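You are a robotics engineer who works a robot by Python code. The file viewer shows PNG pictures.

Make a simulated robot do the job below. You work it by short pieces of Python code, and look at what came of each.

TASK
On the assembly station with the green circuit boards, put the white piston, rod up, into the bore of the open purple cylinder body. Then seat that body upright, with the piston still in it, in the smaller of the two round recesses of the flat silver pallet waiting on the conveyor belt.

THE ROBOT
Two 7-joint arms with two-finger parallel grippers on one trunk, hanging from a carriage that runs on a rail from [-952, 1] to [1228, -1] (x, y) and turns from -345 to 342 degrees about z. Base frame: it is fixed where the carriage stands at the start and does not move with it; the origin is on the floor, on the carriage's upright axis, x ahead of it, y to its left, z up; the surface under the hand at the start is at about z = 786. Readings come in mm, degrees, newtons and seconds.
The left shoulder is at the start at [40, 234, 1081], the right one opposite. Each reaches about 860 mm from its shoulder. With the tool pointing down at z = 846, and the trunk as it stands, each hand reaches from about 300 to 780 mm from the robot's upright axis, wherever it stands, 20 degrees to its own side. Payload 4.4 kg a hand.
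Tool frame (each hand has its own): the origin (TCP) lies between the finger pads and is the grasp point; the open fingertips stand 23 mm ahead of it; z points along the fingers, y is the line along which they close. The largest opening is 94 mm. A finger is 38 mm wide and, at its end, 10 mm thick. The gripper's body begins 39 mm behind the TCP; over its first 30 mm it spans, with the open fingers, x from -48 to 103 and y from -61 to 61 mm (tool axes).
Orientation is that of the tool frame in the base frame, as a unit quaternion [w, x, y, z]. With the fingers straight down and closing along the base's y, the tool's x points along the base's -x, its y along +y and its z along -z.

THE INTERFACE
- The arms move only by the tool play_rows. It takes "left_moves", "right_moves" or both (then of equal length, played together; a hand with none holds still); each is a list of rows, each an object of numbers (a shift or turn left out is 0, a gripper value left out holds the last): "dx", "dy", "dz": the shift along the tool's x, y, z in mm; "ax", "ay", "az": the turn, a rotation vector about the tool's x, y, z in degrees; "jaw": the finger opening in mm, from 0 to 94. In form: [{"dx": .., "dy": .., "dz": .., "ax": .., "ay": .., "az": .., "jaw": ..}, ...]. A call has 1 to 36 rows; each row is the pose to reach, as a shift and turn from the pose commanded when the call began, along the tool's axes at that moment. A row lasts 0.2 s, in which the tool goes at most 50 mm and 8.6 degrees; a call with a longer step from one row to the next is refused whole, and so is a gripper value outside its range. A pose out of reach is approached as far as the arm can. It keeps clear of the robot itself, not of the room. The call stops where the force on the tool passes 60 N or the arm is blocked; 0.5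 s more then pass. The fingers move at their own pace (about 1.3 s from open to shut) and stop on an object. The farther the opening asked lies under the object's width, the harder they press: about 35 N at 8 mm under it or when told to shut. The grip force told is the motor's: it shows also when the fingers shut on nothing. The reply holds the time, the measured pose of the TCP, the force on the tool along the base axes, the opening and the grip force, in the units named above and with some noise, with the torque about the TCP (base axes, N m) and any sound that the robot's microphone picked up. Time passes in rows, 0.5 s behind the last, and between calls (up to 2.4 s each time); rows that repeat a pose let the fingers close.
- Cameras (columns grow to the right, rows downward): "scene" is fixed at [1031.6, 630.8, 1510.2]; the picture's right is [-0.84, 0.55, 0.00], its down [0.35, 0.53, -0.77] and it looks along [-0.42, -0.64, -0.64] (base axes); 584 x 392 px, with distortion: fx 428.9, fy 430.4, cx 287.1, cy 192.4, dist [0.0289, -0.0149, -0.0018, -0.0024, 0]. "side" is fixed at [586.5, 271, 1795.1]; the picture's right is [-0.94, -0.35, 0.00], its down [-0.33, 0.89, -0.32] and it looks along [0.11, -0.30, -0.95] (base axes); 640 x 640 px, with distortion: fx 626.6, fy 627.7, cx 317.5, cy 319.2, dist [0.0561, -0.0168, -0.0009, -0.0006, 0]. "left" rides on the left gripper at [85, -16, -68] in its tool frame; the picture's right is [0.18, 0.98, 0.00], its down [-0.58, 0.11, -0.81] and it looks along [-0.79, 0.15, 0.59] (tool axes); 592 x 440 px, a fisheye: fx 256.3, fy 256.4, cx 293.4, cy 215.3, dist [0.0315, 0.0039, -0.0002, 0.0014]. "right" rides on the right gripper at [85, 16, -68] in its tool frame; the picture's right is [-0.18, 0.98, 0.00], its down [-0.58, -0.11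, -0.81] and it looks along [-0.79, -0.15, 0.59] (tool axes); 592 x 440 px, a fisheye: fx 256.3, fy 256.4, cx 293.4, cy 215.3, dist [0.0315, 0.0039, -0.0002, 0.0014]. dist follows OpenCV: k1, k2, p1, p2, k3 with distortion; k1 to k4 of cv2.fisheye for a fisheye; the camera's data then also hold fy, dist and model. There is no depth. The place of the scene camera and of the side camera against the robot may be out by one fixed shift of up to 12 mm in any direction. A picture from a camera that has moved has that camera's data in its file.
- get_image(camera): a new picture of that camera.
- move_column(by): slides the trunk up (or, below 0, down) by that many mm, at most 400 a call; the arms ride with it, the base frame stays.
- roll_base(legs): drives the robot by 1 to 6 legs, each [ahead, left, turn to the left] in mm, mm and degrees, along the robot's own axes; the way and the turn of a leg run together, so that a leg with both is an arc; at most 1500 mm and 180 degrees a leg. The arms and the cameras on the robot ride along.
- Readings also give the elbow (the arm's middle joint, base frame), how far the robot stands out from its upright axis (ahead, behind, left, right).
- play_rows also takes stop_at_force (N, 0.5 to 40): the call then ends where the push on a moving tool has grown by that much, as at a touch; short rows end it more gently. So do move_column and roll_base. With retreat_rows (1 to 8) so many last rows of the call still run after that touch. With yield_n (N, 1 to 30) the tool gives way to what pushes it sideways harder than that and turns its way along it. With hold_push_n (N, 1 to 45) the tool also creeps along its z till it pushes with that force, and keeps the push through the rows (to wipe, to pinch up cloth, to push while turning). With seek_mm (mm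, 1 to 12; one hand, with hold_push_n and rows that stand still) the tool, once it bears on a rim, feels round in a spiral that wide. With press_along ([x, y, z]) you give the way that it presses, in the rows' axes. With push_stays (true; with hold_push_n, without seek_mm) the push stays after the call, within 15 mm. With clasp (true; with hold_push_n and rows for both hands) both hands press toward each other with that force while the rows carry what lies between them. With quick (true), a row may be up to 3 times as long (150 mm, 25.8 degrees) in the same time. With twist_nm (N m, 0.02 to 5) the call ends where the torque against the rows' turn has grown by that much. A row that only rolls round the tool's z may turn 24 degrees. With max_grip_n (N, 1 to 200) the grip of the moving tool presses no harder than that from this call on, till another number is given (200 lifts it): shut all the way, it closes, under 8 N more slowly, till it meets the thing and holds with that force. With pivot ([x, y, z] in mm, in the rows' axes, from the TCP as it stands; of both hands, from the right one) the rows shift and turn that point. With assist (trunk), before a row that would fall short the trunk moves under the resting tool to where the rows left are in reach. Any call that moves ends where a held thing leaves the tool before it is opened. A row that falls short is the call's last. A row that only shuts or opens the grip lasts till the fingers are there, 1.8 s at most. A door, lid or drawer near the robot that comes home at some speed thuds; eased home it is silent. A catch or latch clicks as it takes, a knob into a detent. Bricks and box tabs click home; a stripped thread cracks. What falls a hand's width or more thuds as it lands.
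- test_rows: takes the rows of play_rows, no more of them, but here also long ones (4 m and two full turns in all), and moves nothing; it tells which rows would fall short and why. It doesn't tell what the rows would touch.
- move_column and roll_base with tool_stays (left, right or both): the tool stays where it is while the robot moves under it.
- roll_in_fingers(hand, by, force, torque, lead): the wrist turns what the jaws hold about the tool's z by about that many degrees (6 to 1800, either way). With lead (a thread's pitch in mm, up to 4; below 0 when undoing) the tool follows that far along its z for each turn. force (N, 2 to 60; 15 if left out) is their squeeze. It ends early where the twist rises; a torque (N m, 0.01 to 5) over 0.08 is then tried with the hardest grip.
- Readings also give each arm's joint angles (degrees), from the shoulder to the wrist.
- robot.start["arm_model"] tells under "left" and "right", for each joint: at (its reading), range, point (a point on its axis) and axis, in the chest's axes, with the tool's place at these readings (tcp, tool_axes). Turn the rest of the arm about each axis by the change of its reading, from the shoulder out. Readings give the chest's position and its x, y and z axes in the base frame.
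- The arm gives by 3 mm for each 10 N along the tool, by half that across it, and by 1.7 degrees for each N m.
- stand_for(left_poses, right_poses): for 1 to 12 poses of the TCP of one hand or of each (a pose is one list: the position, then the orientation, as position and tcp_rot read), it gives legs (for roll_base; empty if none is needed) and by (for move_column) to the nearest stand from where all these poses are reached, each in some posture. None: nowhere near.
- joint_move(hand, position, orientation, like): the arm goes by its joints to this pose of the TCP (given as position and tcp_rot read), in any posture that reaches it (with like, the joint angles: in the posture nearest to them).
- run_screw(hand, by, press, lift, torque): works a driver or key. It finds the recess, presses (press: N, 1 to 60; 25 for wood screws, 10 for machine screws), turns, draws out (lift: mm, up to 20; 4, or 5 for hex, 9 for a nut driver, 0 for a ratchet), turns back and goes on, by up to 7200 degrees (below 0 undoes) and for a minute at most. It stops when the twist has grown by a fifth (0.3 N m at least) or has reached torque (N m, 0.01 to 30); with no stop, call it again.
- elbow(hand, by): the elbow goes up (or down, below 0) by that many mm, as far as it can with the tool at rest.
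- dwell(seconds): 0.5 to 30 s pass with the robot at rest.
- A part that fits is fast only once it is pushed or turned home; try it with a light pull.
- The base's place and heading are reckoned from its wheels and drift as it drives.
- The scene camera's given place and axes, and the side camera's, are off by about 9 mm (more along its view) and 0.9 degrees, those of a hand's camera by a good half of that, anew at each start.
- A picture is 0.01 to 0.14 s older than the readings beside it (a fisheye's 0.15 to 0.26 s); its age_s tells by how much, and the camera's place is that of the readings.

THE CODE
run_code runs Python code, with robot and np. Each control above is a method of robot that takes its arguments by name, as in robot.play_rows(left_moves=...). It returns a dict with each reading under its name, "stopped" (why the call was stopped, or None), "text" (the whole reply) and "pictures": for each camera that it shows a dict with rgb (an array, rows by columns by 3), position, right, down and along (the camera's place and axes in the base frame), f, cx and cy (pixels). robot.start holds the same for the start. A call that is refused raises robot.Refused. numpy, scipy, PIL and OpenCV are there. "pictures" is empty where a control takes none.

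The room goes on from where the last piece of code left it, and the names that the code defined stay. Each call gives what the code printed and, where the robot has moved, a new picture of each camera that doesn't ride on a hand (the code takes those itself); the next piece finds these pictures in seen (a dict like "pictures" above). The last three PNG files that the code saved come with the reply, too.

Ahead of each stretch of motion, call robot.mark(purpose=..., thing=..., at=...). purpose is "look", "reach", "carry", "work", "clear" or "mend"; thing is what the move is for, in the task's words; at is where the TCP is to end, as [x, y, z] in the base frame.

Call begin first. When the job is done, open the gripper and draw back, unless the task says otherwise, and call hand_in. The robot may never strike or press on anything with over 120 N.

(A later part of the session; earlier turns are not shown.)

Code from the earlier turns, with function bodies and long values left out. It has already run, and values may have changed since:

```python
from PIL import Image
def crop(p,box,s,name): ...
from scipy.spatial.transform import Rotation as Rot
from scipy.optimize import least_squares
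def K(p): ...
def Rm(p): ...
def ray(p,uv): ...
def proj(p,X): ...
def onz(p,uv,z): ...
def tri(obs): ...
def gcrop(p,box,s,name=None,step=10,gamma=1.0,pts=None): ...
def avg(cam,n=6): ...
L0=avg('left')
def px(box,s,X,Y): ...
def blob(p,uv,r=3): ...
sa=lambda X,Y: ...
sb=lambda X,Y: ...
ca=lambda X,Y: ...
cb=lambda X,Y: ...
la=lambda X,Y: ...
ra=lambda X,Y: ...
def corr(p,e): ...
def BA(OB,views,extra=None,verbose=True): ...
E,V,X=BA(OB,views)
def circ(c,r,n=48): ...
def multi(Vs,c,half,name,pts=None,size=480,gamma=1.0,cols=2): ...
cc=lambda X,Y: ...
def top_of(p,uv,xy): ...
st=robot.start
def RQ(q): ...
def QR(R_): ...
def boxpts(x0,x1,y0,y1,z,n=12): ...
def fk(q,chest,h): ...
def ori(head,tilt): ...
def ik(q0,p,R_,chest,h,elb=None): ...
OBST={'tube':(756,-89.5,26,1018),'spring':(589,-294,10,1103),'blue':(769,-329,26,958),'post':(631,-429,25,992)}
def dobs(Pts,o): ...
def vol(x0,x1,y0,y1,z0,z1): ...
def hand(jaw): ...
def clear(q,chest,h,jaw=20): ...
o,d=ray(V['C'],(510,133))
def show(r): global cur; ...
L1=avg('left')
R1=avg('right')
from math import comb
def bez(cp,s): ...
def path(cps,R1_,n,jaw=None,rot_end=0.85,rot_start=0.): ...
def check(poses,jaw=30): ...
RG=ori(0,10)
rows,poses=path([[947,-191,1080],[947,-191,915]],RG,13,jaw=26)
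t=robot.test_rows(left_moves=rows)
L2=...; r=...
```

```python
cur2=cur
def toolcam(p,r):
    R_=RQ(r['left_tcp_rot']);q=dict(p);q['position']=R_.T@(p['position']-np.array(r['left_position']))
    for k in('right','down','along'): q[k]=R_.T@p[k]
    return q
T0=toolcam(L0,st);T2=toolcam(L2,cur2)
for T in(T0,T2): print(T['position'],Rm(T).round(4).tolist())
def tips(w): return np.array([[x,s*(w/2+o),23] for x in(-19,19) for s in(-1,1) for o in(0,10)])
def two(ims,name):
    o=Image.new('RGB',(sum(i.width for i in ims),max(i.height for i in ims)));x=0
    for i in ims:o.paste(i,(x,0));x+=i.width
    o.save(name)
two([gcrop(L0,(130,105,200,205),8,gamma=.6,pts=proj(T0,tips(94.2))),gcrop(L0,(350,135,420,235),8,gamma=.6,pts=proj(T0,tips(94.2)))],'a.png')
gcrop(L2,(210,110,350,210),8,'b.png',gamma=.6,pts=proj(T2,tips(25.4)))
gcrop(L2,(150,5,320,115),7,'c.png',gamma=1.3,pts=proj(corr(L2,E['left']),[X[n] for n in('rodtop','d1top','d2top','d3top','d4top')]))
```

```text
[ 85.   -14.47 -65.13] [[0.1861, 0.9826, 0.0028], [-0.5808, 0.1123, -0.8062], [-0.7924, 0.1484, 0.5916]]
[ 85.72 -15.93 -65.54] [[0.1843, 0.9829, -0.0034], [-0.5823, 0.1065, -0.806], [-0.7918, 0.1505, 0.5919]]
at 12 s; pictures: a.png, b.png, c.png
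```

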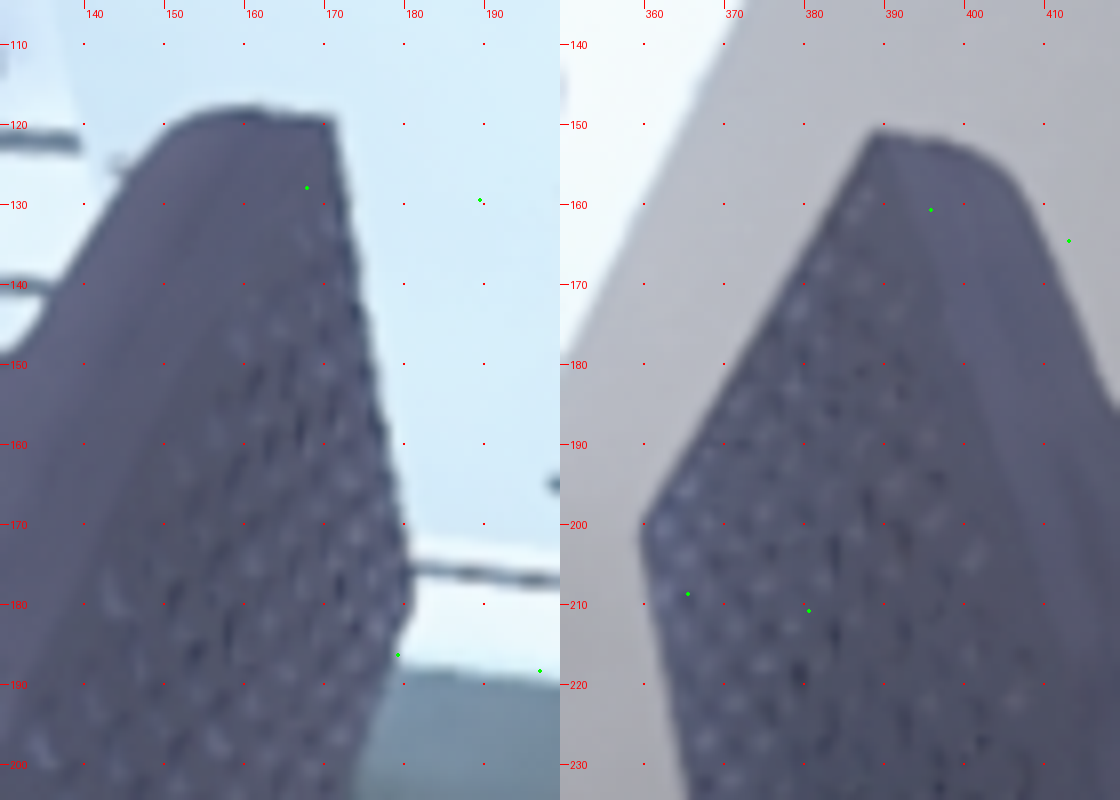

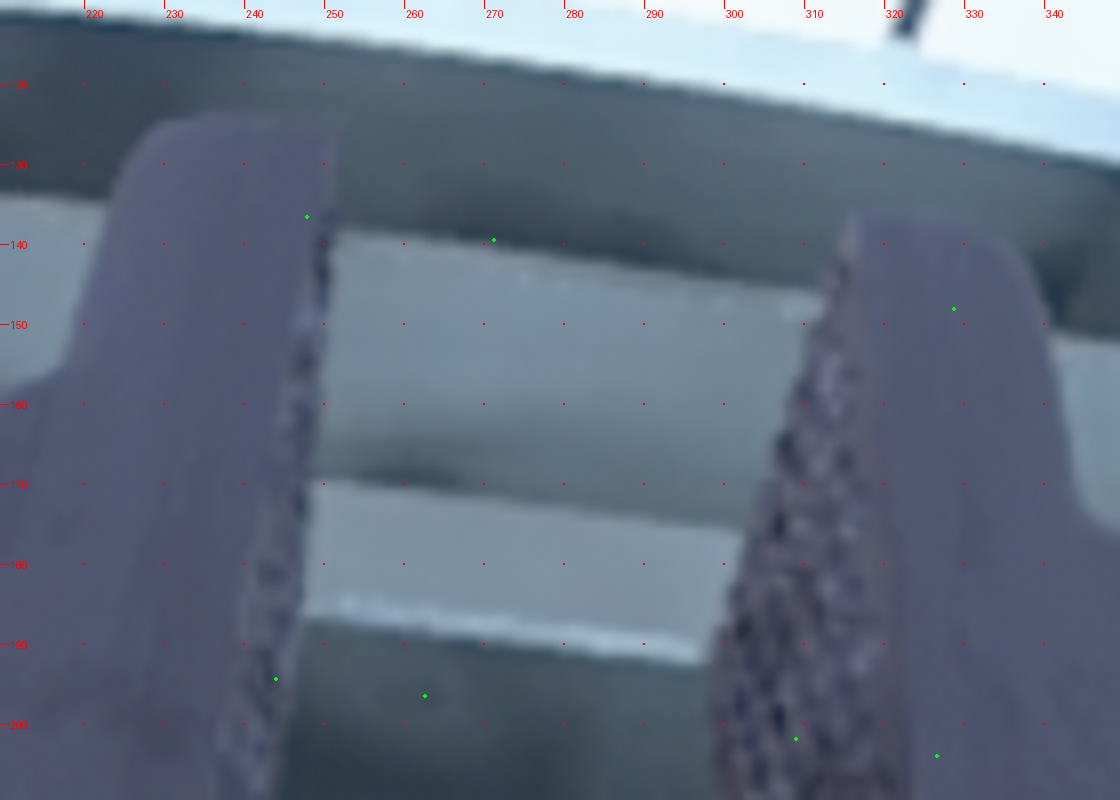

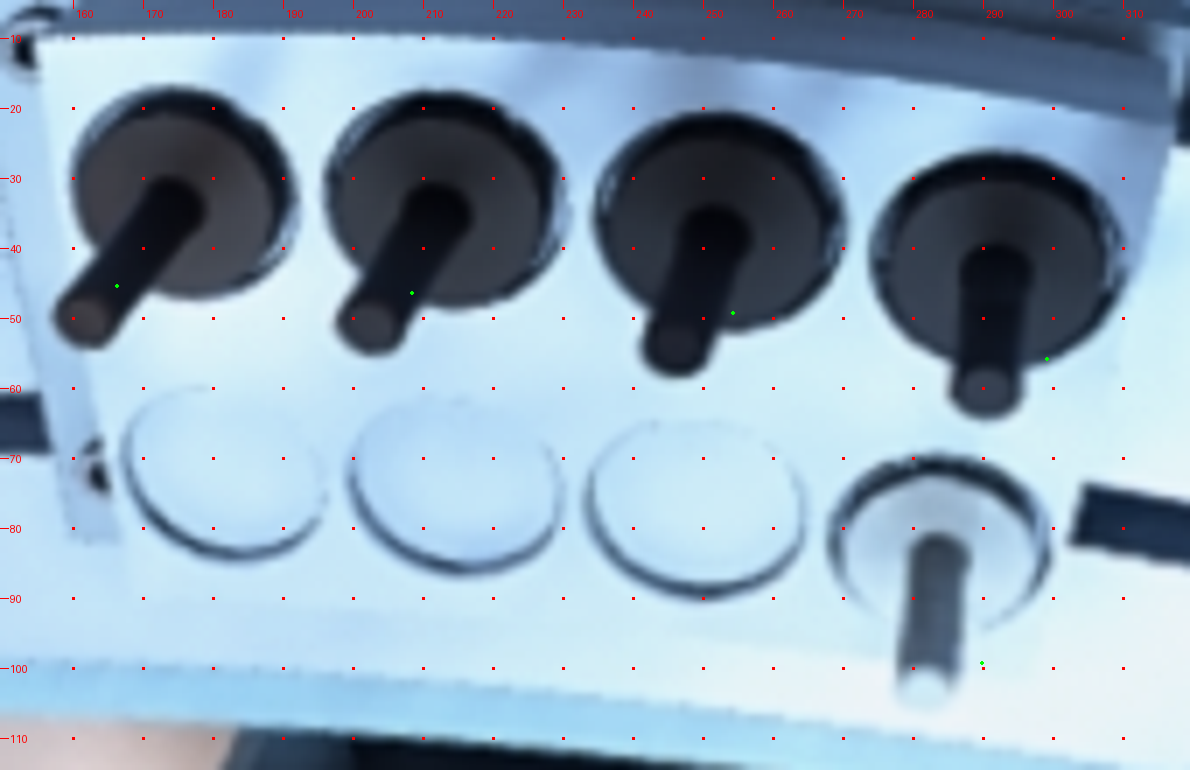

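```python
Tn=dict(T0);Tn['position']=np.array([85.2,-15.6,-66.5])
Rn_=Rot.from_matrix([Rm(T0),Rm(T2)]).mean().as_matrix();Tn['right'],Tn['down'],Tn['along']=Rn_
FO=[(1,-1,94.2,(171.3,118.8),.5),(-1,-1,94.2,(181.5,178.5),1.2),(1,1,94.2,(388.7,150.5),.5),(-1,1,94.2,(359.3,200),1),(1,-1,25.4,(251.3,125.5),.8),(1,1,25.4,(316,135.7),.6),(-1,1,25.4,(297.8,191.5),1.5)]
def fres(x):
    T=corr(Tn,x[:6]);r=[]
    for sx,sy,w,uv,s in FO: r+=list((proj(T,[sx*x[6],sy*(w/2+x[8]),x[7]])-uv)/s)
    for k,(u1,u2) in enumerate([((112,277),(430,301.3)),((184,289.3),(372.6,302.6))]):
        r+=list((proj(T,[x[9],-x[11+k],x[10]])-u1)/.7)+list((proj(T,[x[9],x[11+k],x[10]])-u2)/.7)
    r+=list(x[:3]/4)+list(x[3:6]/.35)+[(x[6]-18.5)/1,(x[7]-23)/.5,x[8]/.5]
    return np.array(r)
s=least_squares(fres,np.r_[np.zeros(6),19,23,0,26,-50,42,25]);print(s.x,s.cost,s.fun,np.sqrt(np.diag(np.linalg.inv(s.jac.T@s.jac))))
TC=corr(Tn,s.x[:6]);print(TC['position'])
def wcam(img,pos,R_):
    q=dict(img);q['position']=R_@TC['position']+np.array(pos)
    for k in('right','down','along'): q[k]=R_@TC[k]
    return q
W2=wcam(L2,cur2['left_position'],RQ(cur2['left_tcp_rot']))
lc=lambda X_,Y_:px((150,5),7,X_,Y_)
o2={'rodtop':lc(926,688),'d1top':lc(986,393),'d2top':lc(675,351),'d3top':lc(370,327),'d4top':lc(85,321),'D':np.array([499,91]),'Cc':np.array([555.3,126.3])}
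for n in('D','Cc'):o2[n]=blob(L2,o2[n],6)
for n in o2: print(n,X[n],onz(W2,o2[n],X[n][2]))
def reg(W,o,XX,sr=.3):
    c0=np.array(W['position'])
    f=lambda x,Pn:(np.array(Pn)-c0)@Rot.from_rotvec(np.radians(x[3:])).as_matrix().T+c0+x[:3]
    def res(x): return np.r_[np.concatenate([(proj(W,f(x,XX[n]))-o[n])/.8 for n in o]),x[:3]/8,x[3:]/sr]
    s=least_squares(res,np.zeros(6));print('reg',s.x,s.fun[:-6],np.sqrt(np.diag(np.linalg.inv(s.jac.T@s.jac))));return lambda Pn:f(s.x,Pn)
f2=reg(W2,o2,X);print(f2(X['rodtop']))
```

```text
[  6.7    3.14   6.49   0.09  -0.07   0.19  18.25  22.98   0.72  27.02
 -48.61  38.34  21.04] 5.103266347868182 [-0.01 -0.29 -0.03 -0.1  -0.09 -0.31  0.11  0.28  0.51  0.82 -0.32 -0.05
  0.28  0.3   0.06  0.04  0.08 -0.27 -0.09  0.21 -0.07 -0.03  1.68  0.78
  1.62  0.24 -0.2   0.55 -0.25 -0.04  1.43] [0.48 0.79 0.84 0.33 0.22 0.12 0.29 0.5  0.24 1.95 0.94 1.35 0.75]
[ 79.47  -7.7  -65.19]
rodtop [ 954.52 -191.32  830.24] [ 964.87 -192.22  830.24]
d1top [ 922.32 -191.59  830.46] [ 932.54 -192.12  830.46]
d2top [ 922.48 -216.25  830.07] [ 932.73 -217.21  830.07]
d3top [ 923.21 -241.88  829.58] [ 932.92 -242.49  829.58]
d4top [ 923.12 -266.92  829.58] [ 932.88 -267.65  829.58]
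D [912.6  -12.66 791.58] [921.49 -14.72 791.58]
Cc [913.13  94.   791.4 ] [921.5   91.25 791.4 ]
reg [ 9.88 -0.58 -0.14 -0.16 -0.02  0.14] [ 0.51 -0.7  -0.43 -0.79  0.44 -0.53 -0.32  0.61 -0.06  0.7   0.08  0.59
 -0.27  0.44] [0.85 0.67 0.75 0.18 0.29 0.15]
[ 964.44 -192.03  830.12]
at 12 s; pictures: none, as the robot has not moved
```

```python
rt=f2(X['rodtop'])
pts=np.vstack([circ(rt,2.5,12),circ(rt-[0,0,20],2.5,12),circ(rt-[0,0,20],10,30)])
im1=gcrop(W2,(260,62,306,112),14,gamma=1.6,pts=proj(W2,pts))
tgt=rt-[0,0,7]-RG@np.array([-4,0,23]);print(tgt)
robot.mark(purpose='reach',thing='white piston',at=tgt.round(1).tolist())
rows,poses=path([tgt+[0,0,35],tgt],RG,7,jaw=16)
r=robot.play_rows(left_moves=rows);show(r);cur3=r
L3=avg('left');W3=wcam(L3,r['left_position'],RQ(r['left_tcp_rot']))
im2=gcrop(W3,(220,70,340,210),7,gamma=.8,pts=proj(W3,pts));two([im1,im2],'a.png')
```

```text
[ 956.51 -192.03  845.07]
stopped None
time_s 13.5
left_position [956.9, -190.5, 846.3]
left_tcp_rot [0.087, -0.001, 0.996, -0.001]
left_ft_force [0.1, 0.5, 0.4]
left_wrist_torque [-0.01, 0.0, -0.01]
left_width 15.7
left_grasp_force 0.0
left_joint angles [55.0, 8.9, -96.9, 59.1, -127.0, 62.4, -91.0]
left_elbow [871.8, 89.8, 1164.2]
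robot x, y, heading [443.5, -0.8, -24.8]
chest position [446.1, -0.7, 1382.8]
>> left joints allow a turn about the tool's z of [90.0, -280.0]
at 13 s; pictures: scene, side, a.png
```

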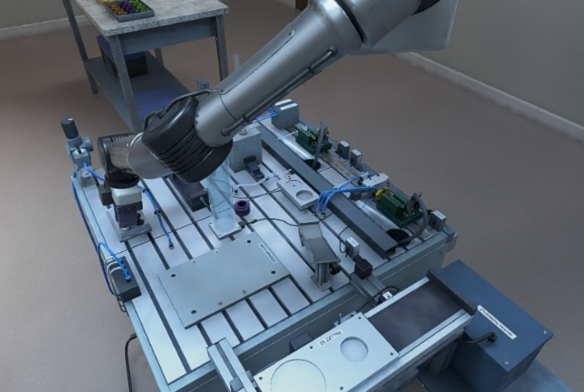

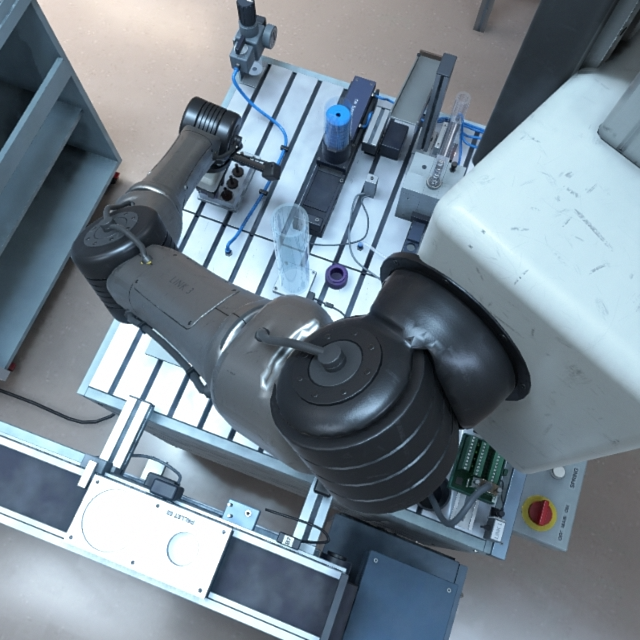

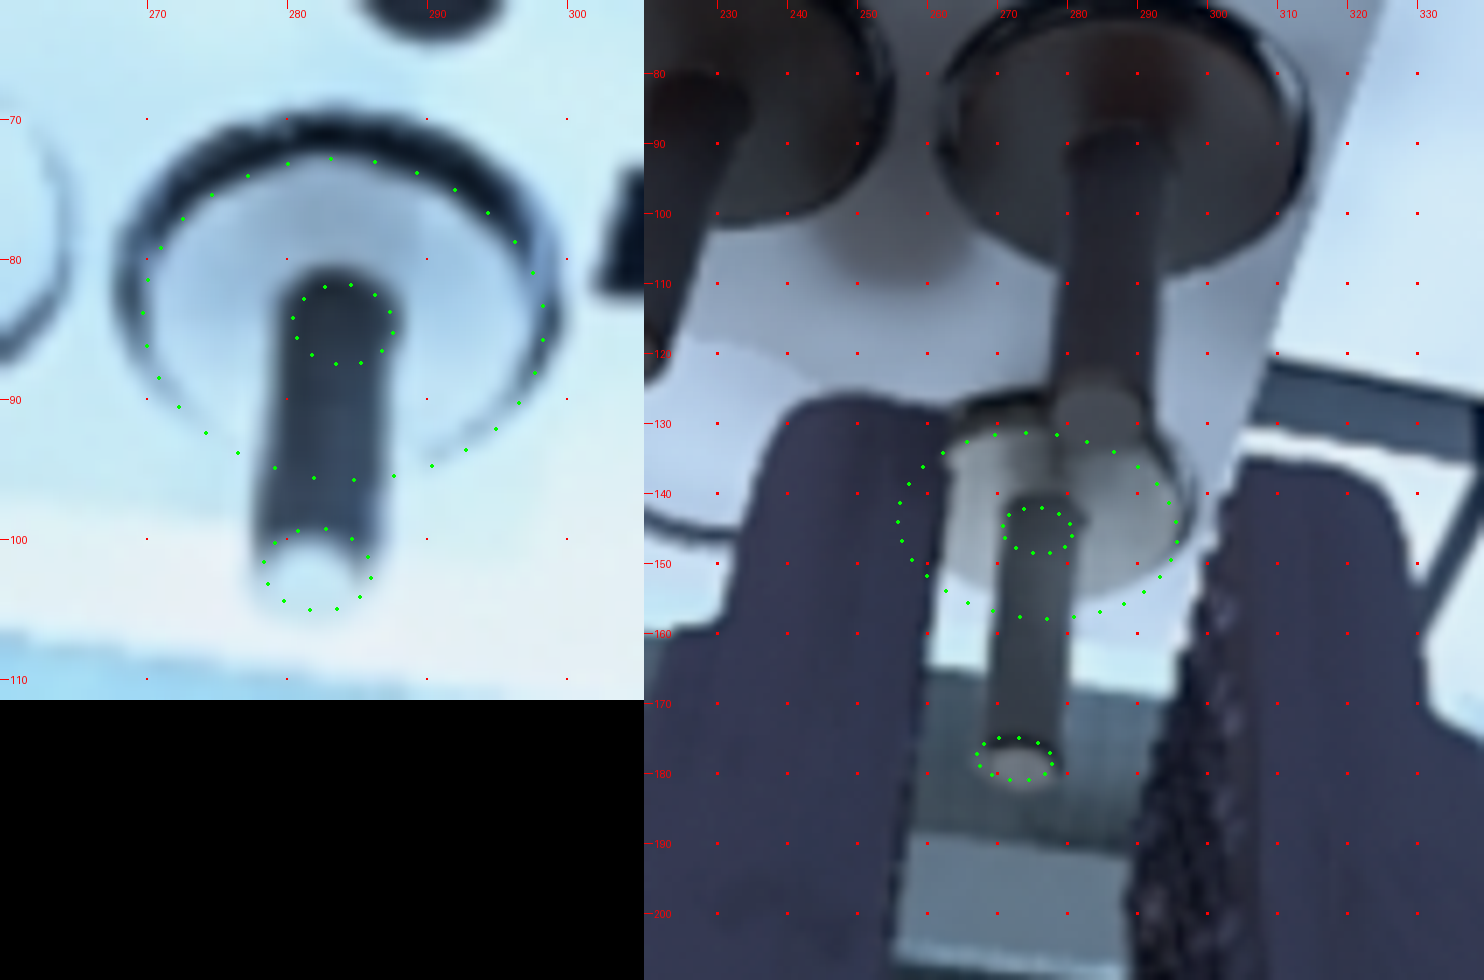

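```python
rt3,e=tri([(W2,o2['rodtop']),(W3,(273.1,179.2))]);print(rt3,e)
rb3,e=tri([(W2,(283.8,83.5)),(W3,(276.3,143))]);print(rb3,e)
R3=RQ(cur3['left_tcp_rot']);p3=np.array(cur3['left_position'])
a=R3.T@(onz(W3,(273.1,179.2),830.3)-p3);print('rod top in tool',a)
d=R3.T@np.array([0,0,-1.0])+[0,a[1],0]
row=dict(dx=float(d[0]),dy=float(d[1]),dz=float(d[2]))
r=robot.play_rows(left_moves=[dict(row),dict(row,jaw=0)],max_grip_n=15);show(r);cur4=r
L4=avg('left');W4=wcam(L4,r['left_position'],RQ(r['left_tcp_rot']))
gcrop(W4,(220,70,340,210),7,'a.png',gamma=.7)
```

```text
[ 964.39 -191.96  830.8 ] [0.3, 0.3]
[ 964.76 -192.03  808.19] [0.2, 0.2]
rod top in tool [-5.3  -1.1  17.18]
stopped None
time_s 14.7
left_position [957.0, -192.3, 844.9]
left_tcp_rot [0.082, -0.001, 0.997, 0.001]
left_ft_force [-0.2, 0.1, 0.8]
left_wrist_torque [-0.01, 0.01, -0.01]
left_width 4.7
left_grasp_force 22.2
left_joint angles [55.0, 8.3, -96.7, 58.0, -126.4, 62.5, -91.9]
left_elbow [867.4, 84.3, 1165.3]
robot x, y, heading [443.5, -0.8, -24.8]
chest position [446.1, -0.7, 1382.8]
>> left joints allow a turn about the tool's z of [90.0, -280.0]
at 15 s; pictures: scene, side, a.png
```

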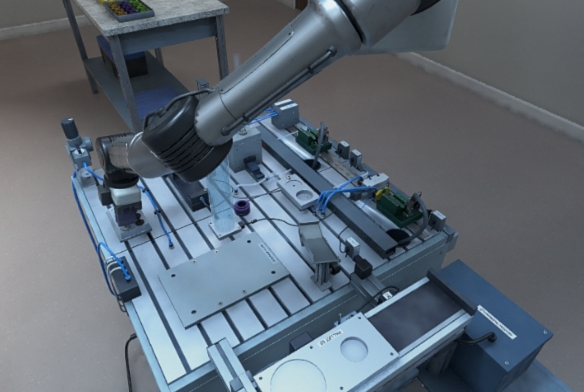

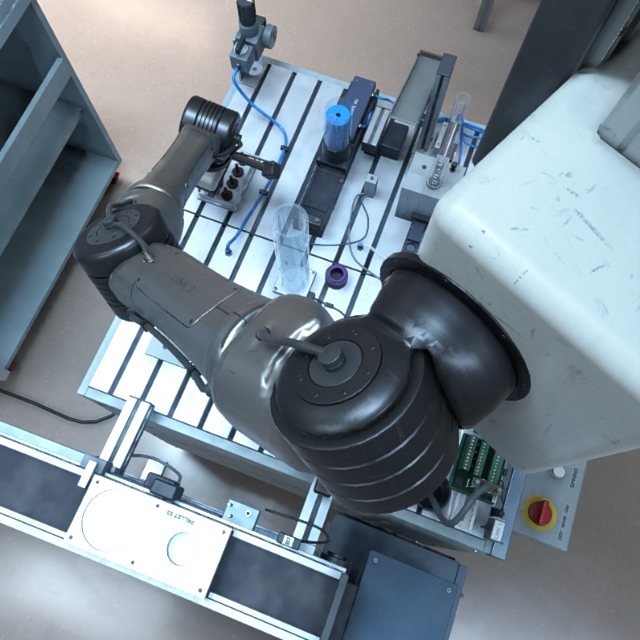

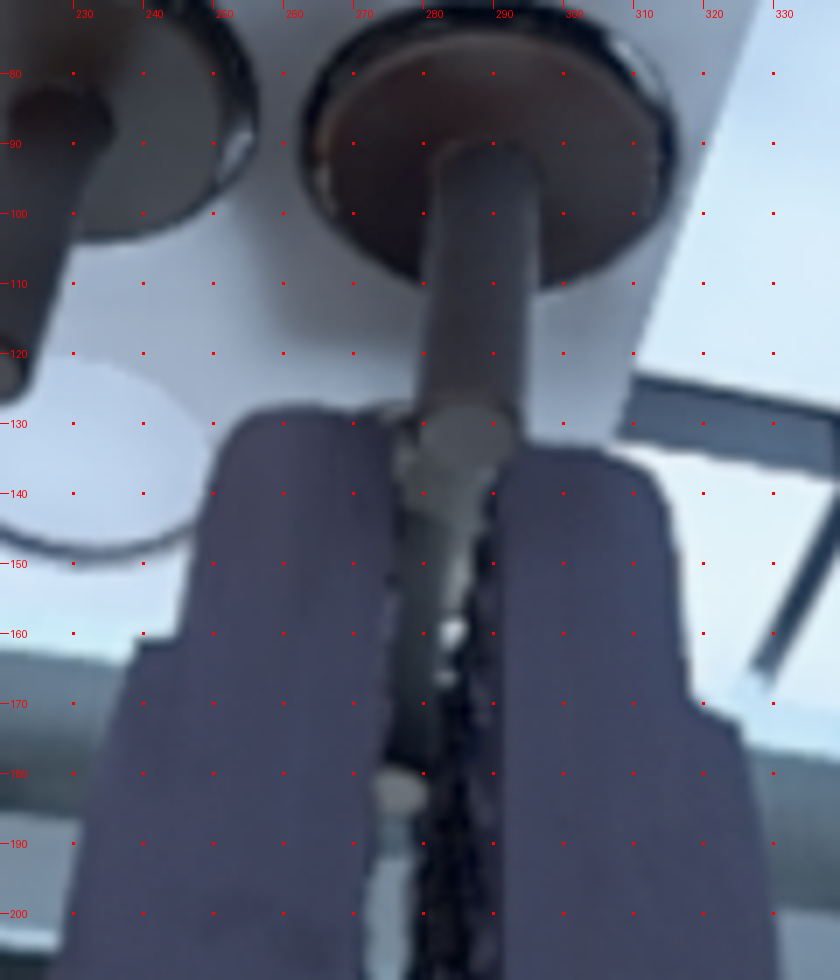

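```python
OBST0=dict(OBST)
OBST={n:(*f2([o[0],o[1],o[3]])[:2],o[2],o[3]) for n,o in OBST0.items()};print(OBST, f2(X['bore']))
R4=RQ(cur4['left_tcp_rot']);p4=np.array(cur4['left_position'])
print(R4.T@(onz(W4,(276.8,182.5),830.5)-p4))
up=np.array([945,-203,965.])
rows,poses=path([p4+[0,0,70],up],None,9)
check(poses[::2],5)
q=np.array(cur['left_joint angles'],float);ch=np.array(cur['chest position'])
for p,R_ in poses:q,_=ik(q,p,R_,ch,-25)
for dx in range(0,300,30): print(dx,clear(q,ch-[dx,0,0],-25,5))
ch2=ch-[265,0,0];Bq=f2(X['bore'])
for p in bez([up-[265,0,0],[668,-125,950],Bq+[-12,0,70]],np.linspace(0,1,6)).tolist()+[Bq+[-8,0,26],Bq+[-8,0,12]]:
    q,er=ik(q,np.array(p),RG,ch2,-25);print(np.round(p),q.round(),clear(q,ch2,-25,5))
```

```text
{'tube': (np.float64(765.5879168576346), np.float64(-90.17607782480846), 26, 1018), 'spring': (np.float64(599.0615501564795), np.float64(-294.85303138247093), 10, 1103), 'blue': (np.float64(779.2066444974316), np.float64(-329.8089385291741), 26, 958), 'post': (np.float64(641.4414954901973), np.float64(-430.05639193615895), 25, 992)} [ 700.88 -122.63  806.55]
[-5.4   0.71 15.49]
[ 957. -192.  849.] [  55.    9.  -97.   59. -126.   63.  -92.] 0.0 [ 869.   87. 1166.] [94, 108, 91, 167] 237 91
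[ 956. -193.  875.] [  57.   11.  -96.   64. -126.   66.  -90.] 0.0 [ 881.   97. 1178.] [94, 108, 102, 186] 236 90
[ 953. -196.  916.] [  60.   13.  -95.   72. -125.   71.  -87.] 0.0 [ 896.  106. 1197.] [95, 116, 119, 210] 232 89
[ 948. -200.  951.] [  63.   14.  -94.   77. -124.   75.  -85.] 0.0 [ 906.  110. 1212.] [97, 129, 136, 227] 226 87
[ 945. -203.  965.] [  64.   14.  -94.   79. -123.   76.  -84.] 0.0 [ 909.  110. 1218.] [99, 135, 143, 232] 223 89
0 ({'tube': [99, 135, 143, 232], 'spring': [223, 263, 281, 447], 'blue': [89, 172, 190, 439], 'post': [245, 298, 316, 554]}, array([ 908.,  110., 1218.]))
30 ({'tube': [87, 116, 123, 220], 'spring': [194, 234, 252, 430], 'blue': [78, 158, 176, 432], 'post': [225, 277, 295, 543]}, array([ 878.,  110., 1218.]))
60 ({'tube': [70, 100, 106, 211], 'spring': [165, 206, 224, 414], 'blue': [76, 147, 165, 428], 'post': [207, 257, 275, 532]}, array([ 848.,  110., 1218.]))
90 ({'tube': [47, 88, 93, 204], 'spring': [137, 178, 196, 399], 'blue': [66, 139, 157, 425], 'post': [191, 239, 257, 523]}, array([ 818.,  110., 1218.]))
120 ({'tube': [30, 80, 86, 200], 'spring': [110, 150, 168, 386], 'blue': [57, 135, 153, 423], 'post': [179, 223, 241, 515]}, array([ 788.,  110., 1218.]))
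150 ({'tube': [25, 77, 83, 200], 'spring': [84, 123, 141, 375], 'blue': [58, 135, 153, 424], 'post': [171, 209, 227, 508]}, array([ 758.,  110., 1218.]))
180 ({'tube': [25, 79, 84, 202], 'spring': [62, 98, 116, 365], 'blue': [62, 138, 156, 426], 'post': [163, 198, 216, 503]}, array([ 728.,  110., 1218.]))
210 ({'tube': [26, 86, 89, 207], 'spring': [48, 74, 92, 357], 'blue': [66, 144, 162, 429], 'post': [151, 189, 207, 500]}, array([ 698.,  110., 1218.]))
240 ({'tube': [39, 98, 99, 215], 'spring': [46, 53, 71, 351], 'blue': [76, 155, 173, 435], 'post': [143, 184, 202, 497]}, array([ 668.,  110., 1218.]))
270 ({'tube': [60, 113, 114, 225], 'spring': [34, 36, 54, 347], 'blue': [94, 168, 186, 442], 'post': [141, 181, 199, 497]}, array([ 638.,  110., 1218.]))
[ 680. -203.  965.] [  64.   14.  -94.   79. -124.   76.  -84.] ({'tube': [56, 111, 112, 224], 'spring': [37, 38, 56, 348], 'blue': [91, 166, 184, 441], 'post': [141, 181, 199, 497]}, array([ 643.,  110., 1218.]))
[ 677. -175.  957.] [  63.   18.  -95.   84. -125.   76.  -82.] ({'tube': [46, 93, 102, 237], 'spring': [57, 60, 78, 373], 'blue': [107, 177, 195, 460], 'post': [169, 201, 219, 520]}, array([ 647.,  137., 1215.]))
[ 676. -153.  944.] [  62.   21.  -96.   86. -126.   75.  -82.] ({'tube': [40, 77, 90, 247], 'spring': [77, 80, 98, 391], 'blue': [120, 182, 200, 474], 'post': [191, 215, 233, 537]}, array([ 648.,  156., 1210.]))
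[ 677. -137.  926.] [  60.   23.  -97.   86. -128.   72.  -82.] ({'tube': [30, 59, 75, 253], 'spring': [92, 96, 114, 401], 'blue': [129, 183, 201, 482], 'post': [207, 224, 242, 546]}, array([ 645.,  168., 1203.]))
[ 682. -127.  904.] [  59.   23.  -97.   83. -129.   70.  -83.] ({'tube': [22, 42, 59, 253], 'spring': [103, 106, 124, 403], 'blue': [135, 177, 195, 483], 'post': [217, 227, 245, 547]}, array([ 641.,  173., 1194.]))
[ 689. -123.  877.] [  57.   22.  -98.   78. -129.   66.  -86.] ({'tube': [14, 25, 42, 246], 'spring': [109, 112, 130, 396], 'blue': [135, 166, 184, 476], 'post': [221, 226, 244, 539]}, array([ 633.,  168., 1183.]))
[ 693. -123.  833.] [  54.   18.  -98.   69. -130.   61.  -88.] ({'tube': [10, 19, 34, 230], 'spring': [111, 114, 132, 376], 'blue': [134, 153, 171, 459], 'post': [221, 223, 241, 518]}, array([ 618.,  152., 1163.]))
[ 693. -123.  819.] [  53.   17.  -99.   66. -130.   59.  -89.] ({'tube': [10, 19, 35, 225], 'spring': [111, 114, 132, 369], 'blue': [134, 151, 169, 453], 'post': [221, 223, 241, 511]}, array([ 612.,  147., 1156.]))
at 15 s; pictures: none, as the robot has not moved
```

```python
robot.mark(purpose='carry',thing='white piston',at=[692,-122,834])
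up=np.array([945,-207,980.])
rows,poses=path([p4+[0,0,80],up],None,9)
r=robot.play_rows(left_moves=rows);show(r);cur5=r
L5=avg('left');W5=wcam(L5,r['left_position'],RQ(r['left_tcp_rot']));C5=avg('scene');S5=avg('side')
gcrop(W5,(220,70,340,210),7,'a.png',gamma=.7)
VC=dict(V['C'],rgb=C5['rgb']);VS=dict(V['S'],rgb=S5['rgb'])
multi([VC,VS],up+[0,0,-20],70,'b.png',size=600,gamma=.8)
```

```text
stopped None
time_s 16.9
left_position [943.1, -205.4, 977.6]
left_tcp_rot [0.082, -0.001, 0.997, 0.001]
left_ft_force [0.8, 0.9, 0.7]
left_wrist_torque [-0.01, -0.02, -0.02]
left_width 5.1
left_grasp_force 14.2
left_joint angles [64.6, 14.5, -92.9, 80.4, -122.9, 78.3, -83.6]
left_elbow [912.7, 110.5, 1223.9]
robot x, y, heading [443.5, -0.8, -24.8]
chest position [446.1, -0.8, 1383.0]
>> left joints allow a turn about the tool's z of [90.0, -280.0]
at 17 s; pictures: scene, side, a.png, b.png
```

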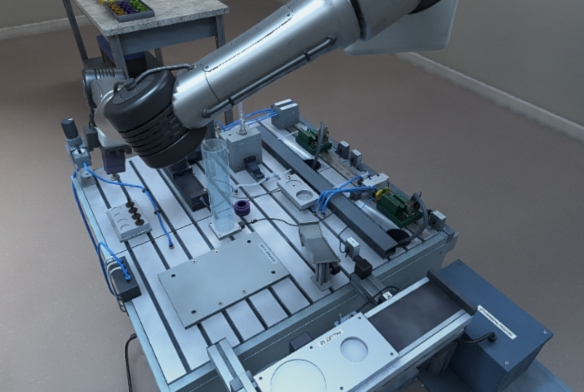

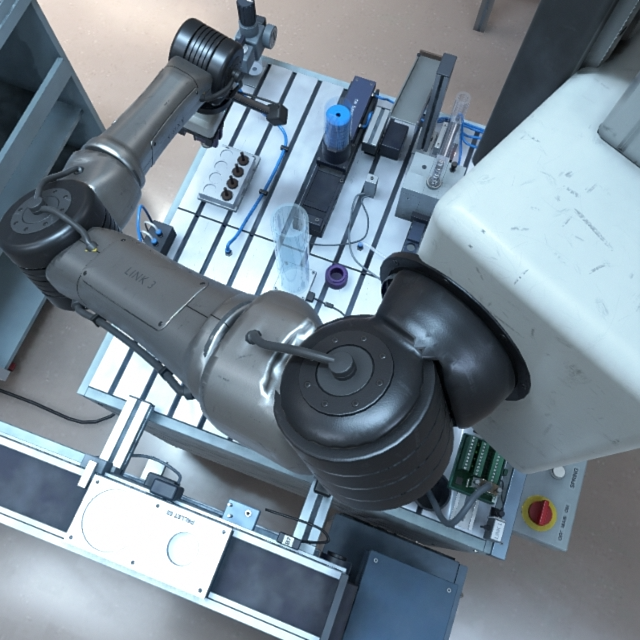

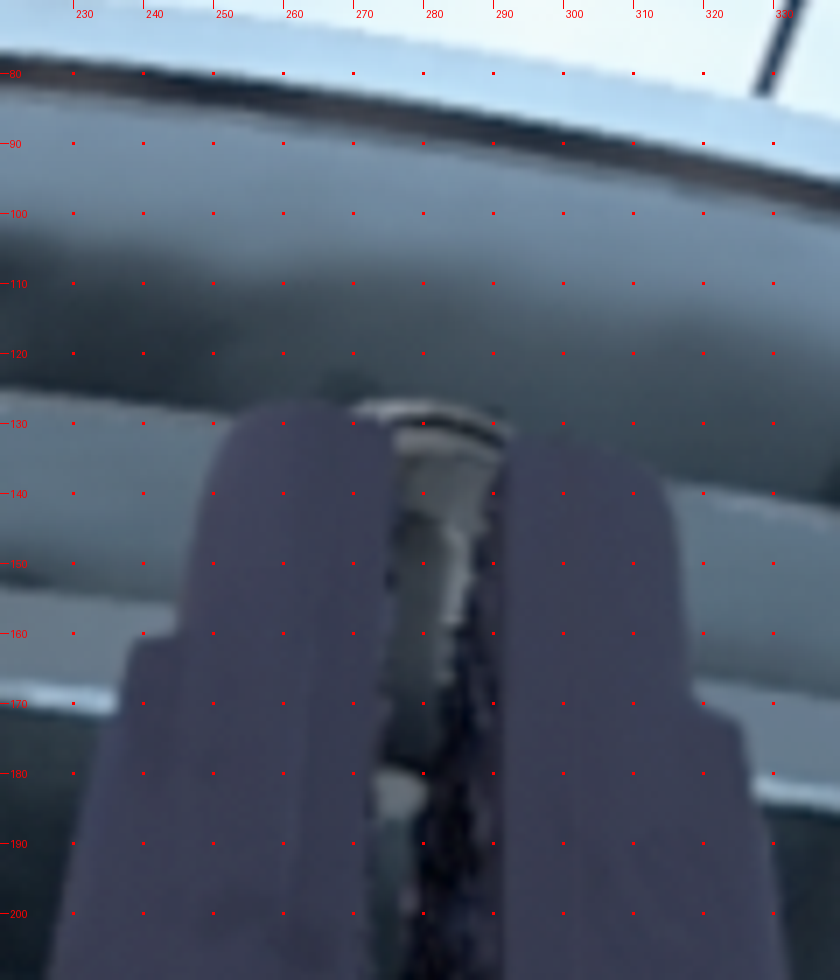

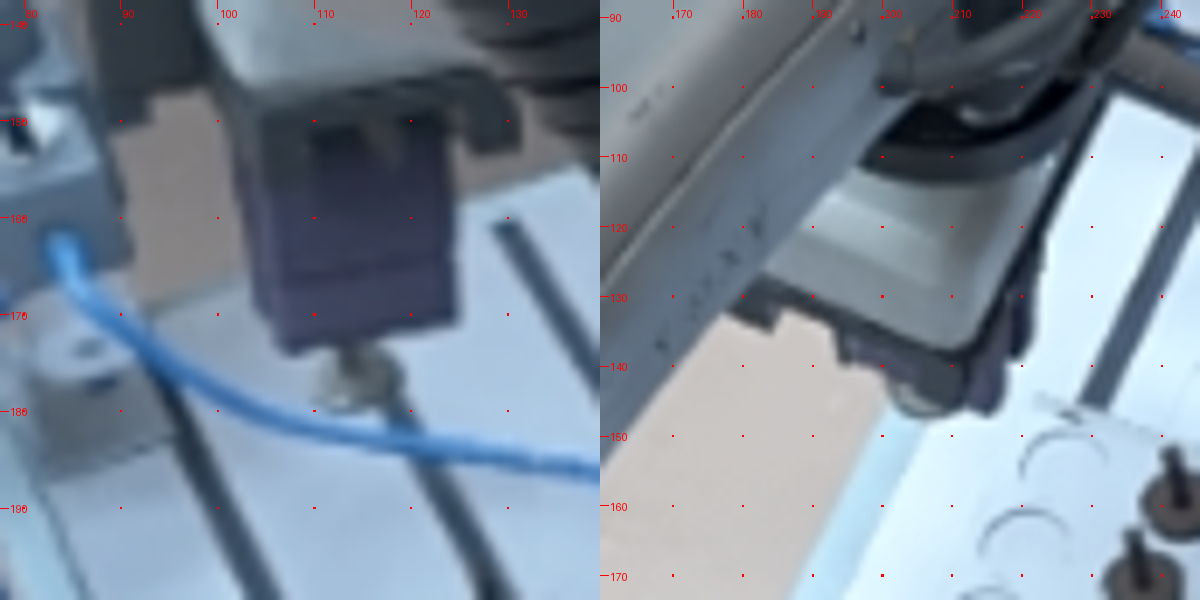

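```python
h=np.radians(cur['robot x, y, heading'][2]);D_=-258
r=robot.roll_base(legs=[[float(D_*np.cos(h)),float(-D_*np.sin(h)),0]]);show(r);cur6=r
L6=avg('left');W6=wcam(L6,r['left_position'],RQ(r['left_tcp_rot']))
gcrop(W6,(0,0,592,440),2,'a.png',step=50,pts=proj(W6,f2([X[n] for n in X])))
```

```text
stopped None
time_s 19.1
left_position [681.5, -201.5, 978.1]
left_tcp_rot [0.083, -0.005, 0.997, 0.002]
left_ft_force [-0.5, -1.0, -0.3]
left_wrist_torque [-0.01, 0.02, -0.01]
left_width 5.1
left_grasp_force 14.7
left_joint angles [64.6, 14.5, -92.9, 80.3, -122.9, 78.2, -83.7]
left_elbow [641.1, 113.7, 1221.3]
robot x, y, heading [179.8, 0.6, -24.6]
chest position [181.9, -0.5, 1381.7]
at 19 s; pictures: scene, side, a.png
```

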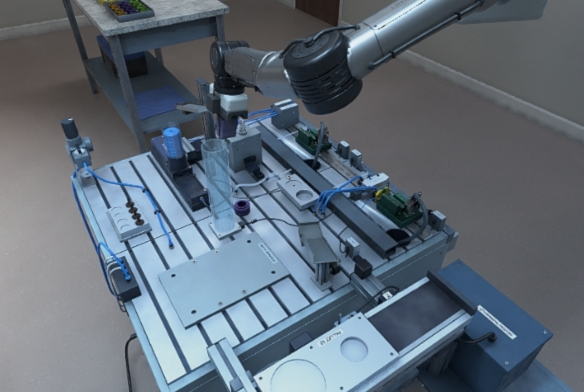

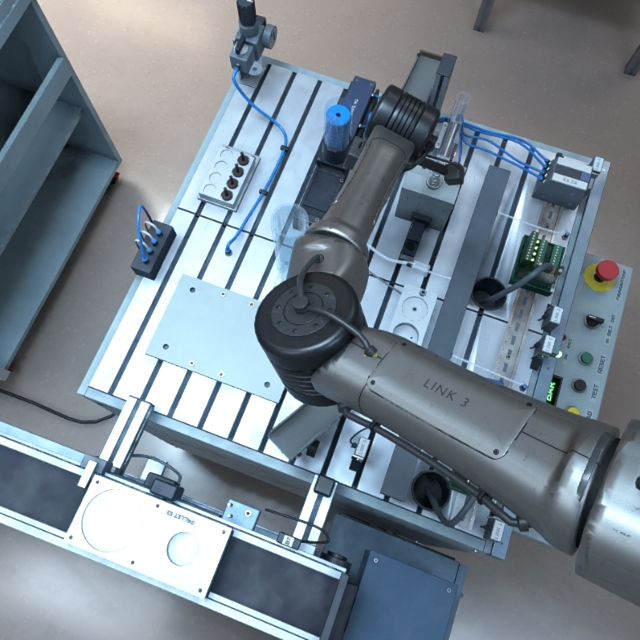

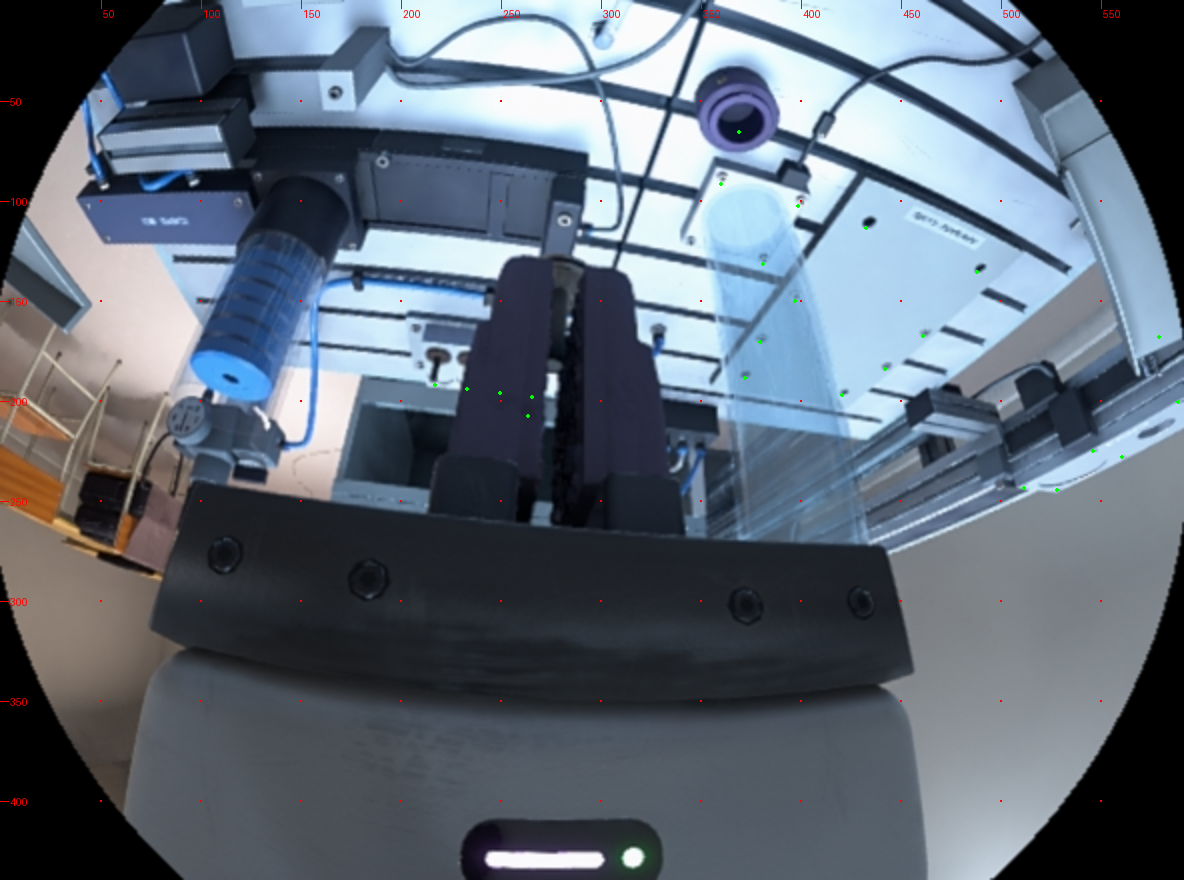

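```python
from scipy.ndimage import map_coordinates,gaussian_filter
o6={'A':(434,110.5),'B':(489.5,133.5),'D':(372,187),'t1':(361,87.5),'t2':(400,99.5),'Cc':(421,195),'g':(461,165.5),'h':(442.5,182)}
o6={n:blob(L6,u,4 if n in'AB' else 2.5) for n,u in o6.items()};print(o6)
f6=reg(W6,o6,X);B6=f6(X['bore']);print(B6)
OBST={n:(*f6([o[0],o[1],o[3]])[:2],o[2],o[3]) for n,o in OBST0.items()};print(OBST)
def edges(W,c,r,angs,sign,span=2.0,chan=None):
    g=W['rgb'].astype(float); g=g.mean(2) if chan is None else g@np.array(chan); g=gaussian_filter(g,.5); out=[]
    for a in np.radians(angs):
        rr=r+np.linspace(-span,span,41);P_=np.array(c)+np.outer(rr,[np.cos(a),np.sin(a),0]);uv=proj(W,P_)
        v=map_coordinates(g,[uv[:,1],uv[:,0]],order=3);d=np.gradient(v)*sign;i=np.argmax(d)
        if 1<i<39: out.append(uv[i])
    return np.array(out)
def fitc(W,uv,z):
    P_=np.array([onz(W,u,z) for u in uv])[:,:2]
    s=least_squares(lambda x:np.linalg.norm(P_-x[:2],axis=1)-x[2],np.r_[P_.mean(0),10],loss='soft_l1',f_scale=.3);return s.x,np.std(s.fun)
e6=edges(W6,B6,11.5,np.arange(0,360,10),1,2.5);print(fitc(W6,e6,B6[2]))
def bodypts(c): return np.vstack([circ(c,11.5,24),circ(c,16,24),circ(c-np.array([0,0,5]),20,24),circ(c-np.array([0,0,23]),20,24)])
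two([gcrop(W6,(340,25,400,85),11,gamma=.7,pts=e6),gcrop(W6,(340,25,400,85),11,gamma=.7,pts=proj(W6,bodypts(B6)))],'a.png')
tb=OBST['tube'];gcrop(W6,(320,70,460,280),4,'b.png',pts=proj(W6,np.vstack([circ([tb[0],tb[1],z],25.5,30) for z in(796,880,950,980)])))
```

```text
{'A': array([434.12, 110.53]), 'B': array([489.73, 133.47]), 'D': array([372.29, 186.65]), 't1': array([360.8 ,  87.04]), 't2': array([399.99,  99.05]), 'Cc': array([421.85, 195.57]), 'g': array([462.33, 165.99]), 'h': array([442.88, 182.55])}
reg [ 4.36 -2.31 -0.72  0.    0.04 -0.04] [ 0.1  -0.25 -0.2  -0.01  0.04  0.18  0.13  0.19 -0.09 -0.11 -0.47  0.28
  0.17 -0.36  0.36  0.13] [1.53 1.39 2.35 0.26 0.25 0.18]
[ 695.38 -123.58  806.18]
{'tube': (np.float64(760.4408323217045), np.float64(-91.93331330829068), 26, 1018), 'spring': (np.float64(593.3558165405087), np.float64(-296.31693545189006), 10, 1103), 'blue': (np.float64(773.2212132597897), np.float64(-331.4389440055838), 26, 958), 'post': (np.float64(635.1739848565138), np.float64(-431.340512726284), 25, 992)}
(array([ 696.52, -123.46,   11.28]), np.float64(0.12444621976115823))
at 19 s; pictures: a.png, b.png
```

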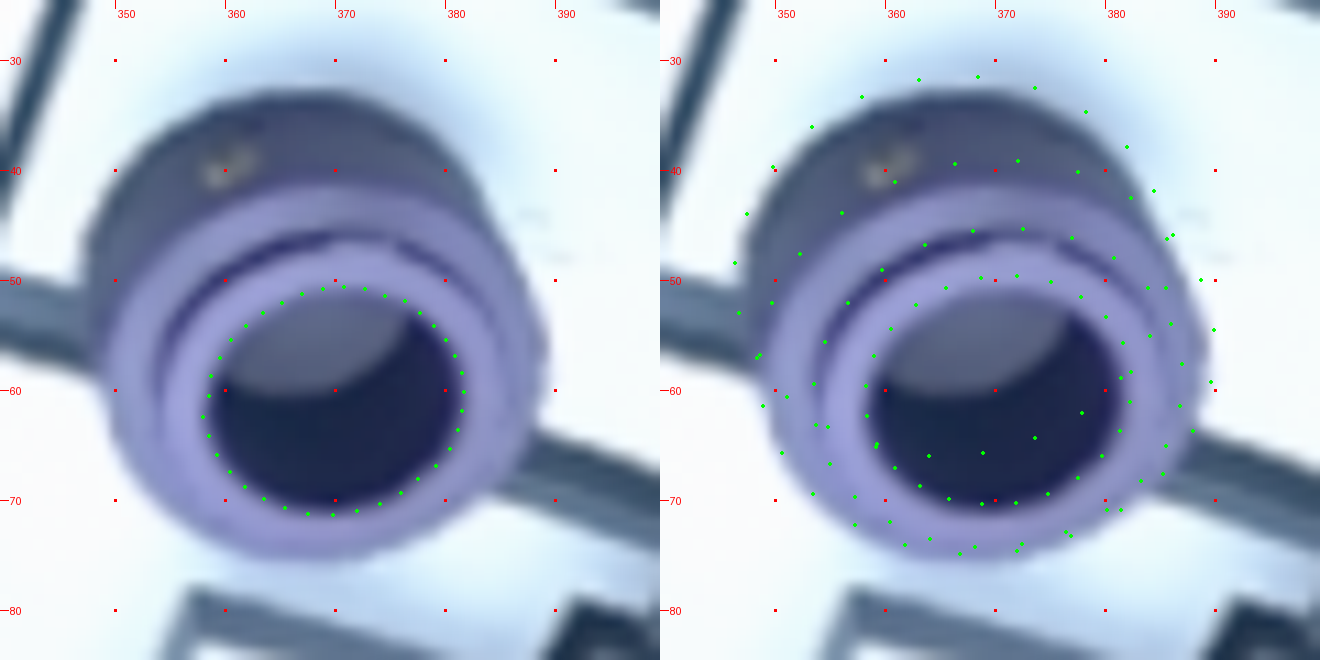

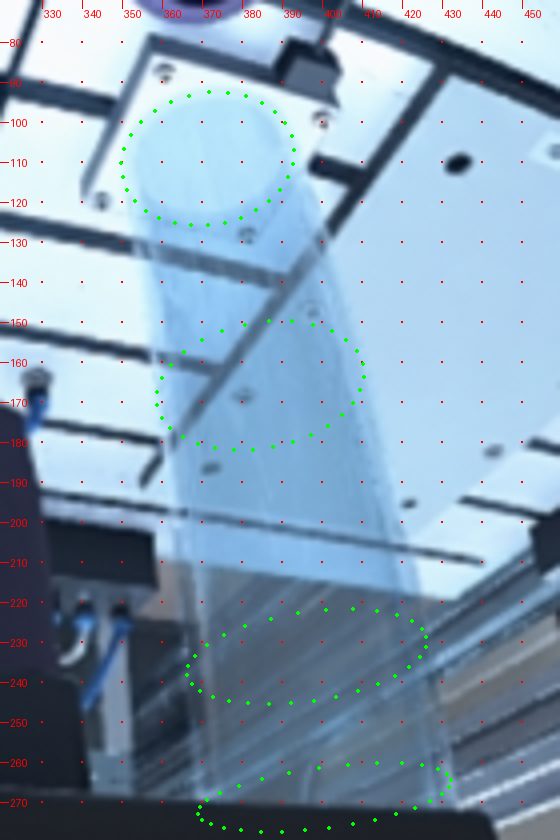

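```python
B6=np.array([696.5,-123.5,806.2])
dn=np.array([np.sin(np.radians(9.8)),0,np.cos(np.radians(9.8))])
ptop=np.array([-5.4,0.3,15.5]);pdisc=ptop+22.5*dn;pbot=ptop+27.5*dn
def tcirc(c,r,n=24):
    t=np.linspace(0,2*np.pi,n,endpoint=False);u=np.cross([0,1,0],dn);return c+r*(np.outer(np.cos(t),u)+np.outer(np.sin(t),[0,1,0]))
im1=gcrop(L5,(255,115,305,195),10,gamma=.7,pts=proj(TC,np.vstack([tcirc(ptop,2.5,8),tcirc(pdisc,2.5,8),tcirc(pdisc,9.8),tcirc(pbot,9.8)])))
RG=ori(0,10)
tgt=B6+[0,0,20]-RG@pbot;print(tgt)
rows,poses=path([[672,-128,945],tgt],RG,9);check(poses[::2],5)
r=robot.play_rows(left_moves=rows);show(r);cur7=r
L7=avg('left');W7=wcam(L7,r['left_position'],RQ(r['left_tcp_rot']))
two([im1,gcrop(W7,(230,50,340,160),7,gamma=.7,pts=proj(W7,bodypts(B6)))],'a.png')
gcrop(W7,(0,0,592,440),2,'b.png',step=50)
```

```text
[ 688.39 -123.8   868.03]
[ 681. -198.  976.] [  64.   15.  -93.   81. -123.   78.  -84.] 0.0 [ 646.  117. 1221.] [47, 111, 115, 228] 47 97
[ 678. -171.  960.] [  63.   18.  -94.   84. -125.   77.  -83.] 0.0 [ 648.  142. 1214.] [37, 89, 99, 239] 66 107
[ 679. -139.  924.] [  60.   22.  -96.   85. -128.   73.  -83.] 0.0 [ 643.  166. 1199.] [24, 53, 69, 250] 94 124
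[ 685. -126.  884.] [  57.   21.  -97.   80. -130.   68.  -85.] 0.0 [ 634.  169. 1183.] [13, 26, 43, 246] 109 133
[ 688. -124.  868.] [  56.   21.  -97.   77. -130.   66.  -86.] 0.0 [ 629.  166. 1176.] [9, 19, 35, 242] 112 134
stopped None
time_s 21.1
left_position [686.6, -122.4, 868.7]
left_tcp_rot [0.087, 0.0, 0.996, -0.003]
left_ft_force [-0.5, -0.5, -1.2]
left_wrist_torque [-0.01, 0.01, 0.01]
left_width 5.1
left_grasp_force 14.7
left_joint angles [56.0, 20.9, -97.6, 77.1, -129.9, 65.5, -85.9]
left_elbow [630.5, 167.5, 1177.2]
robot x, y, heading [179.3, 0.6, -24.6]
chest position [181.5, -0.5, 1381.7]
>> left joints allow a turn about the tool's z of [100.0, -280.0]
at 21 s; pictures: scene, side, a.png, b.png
```

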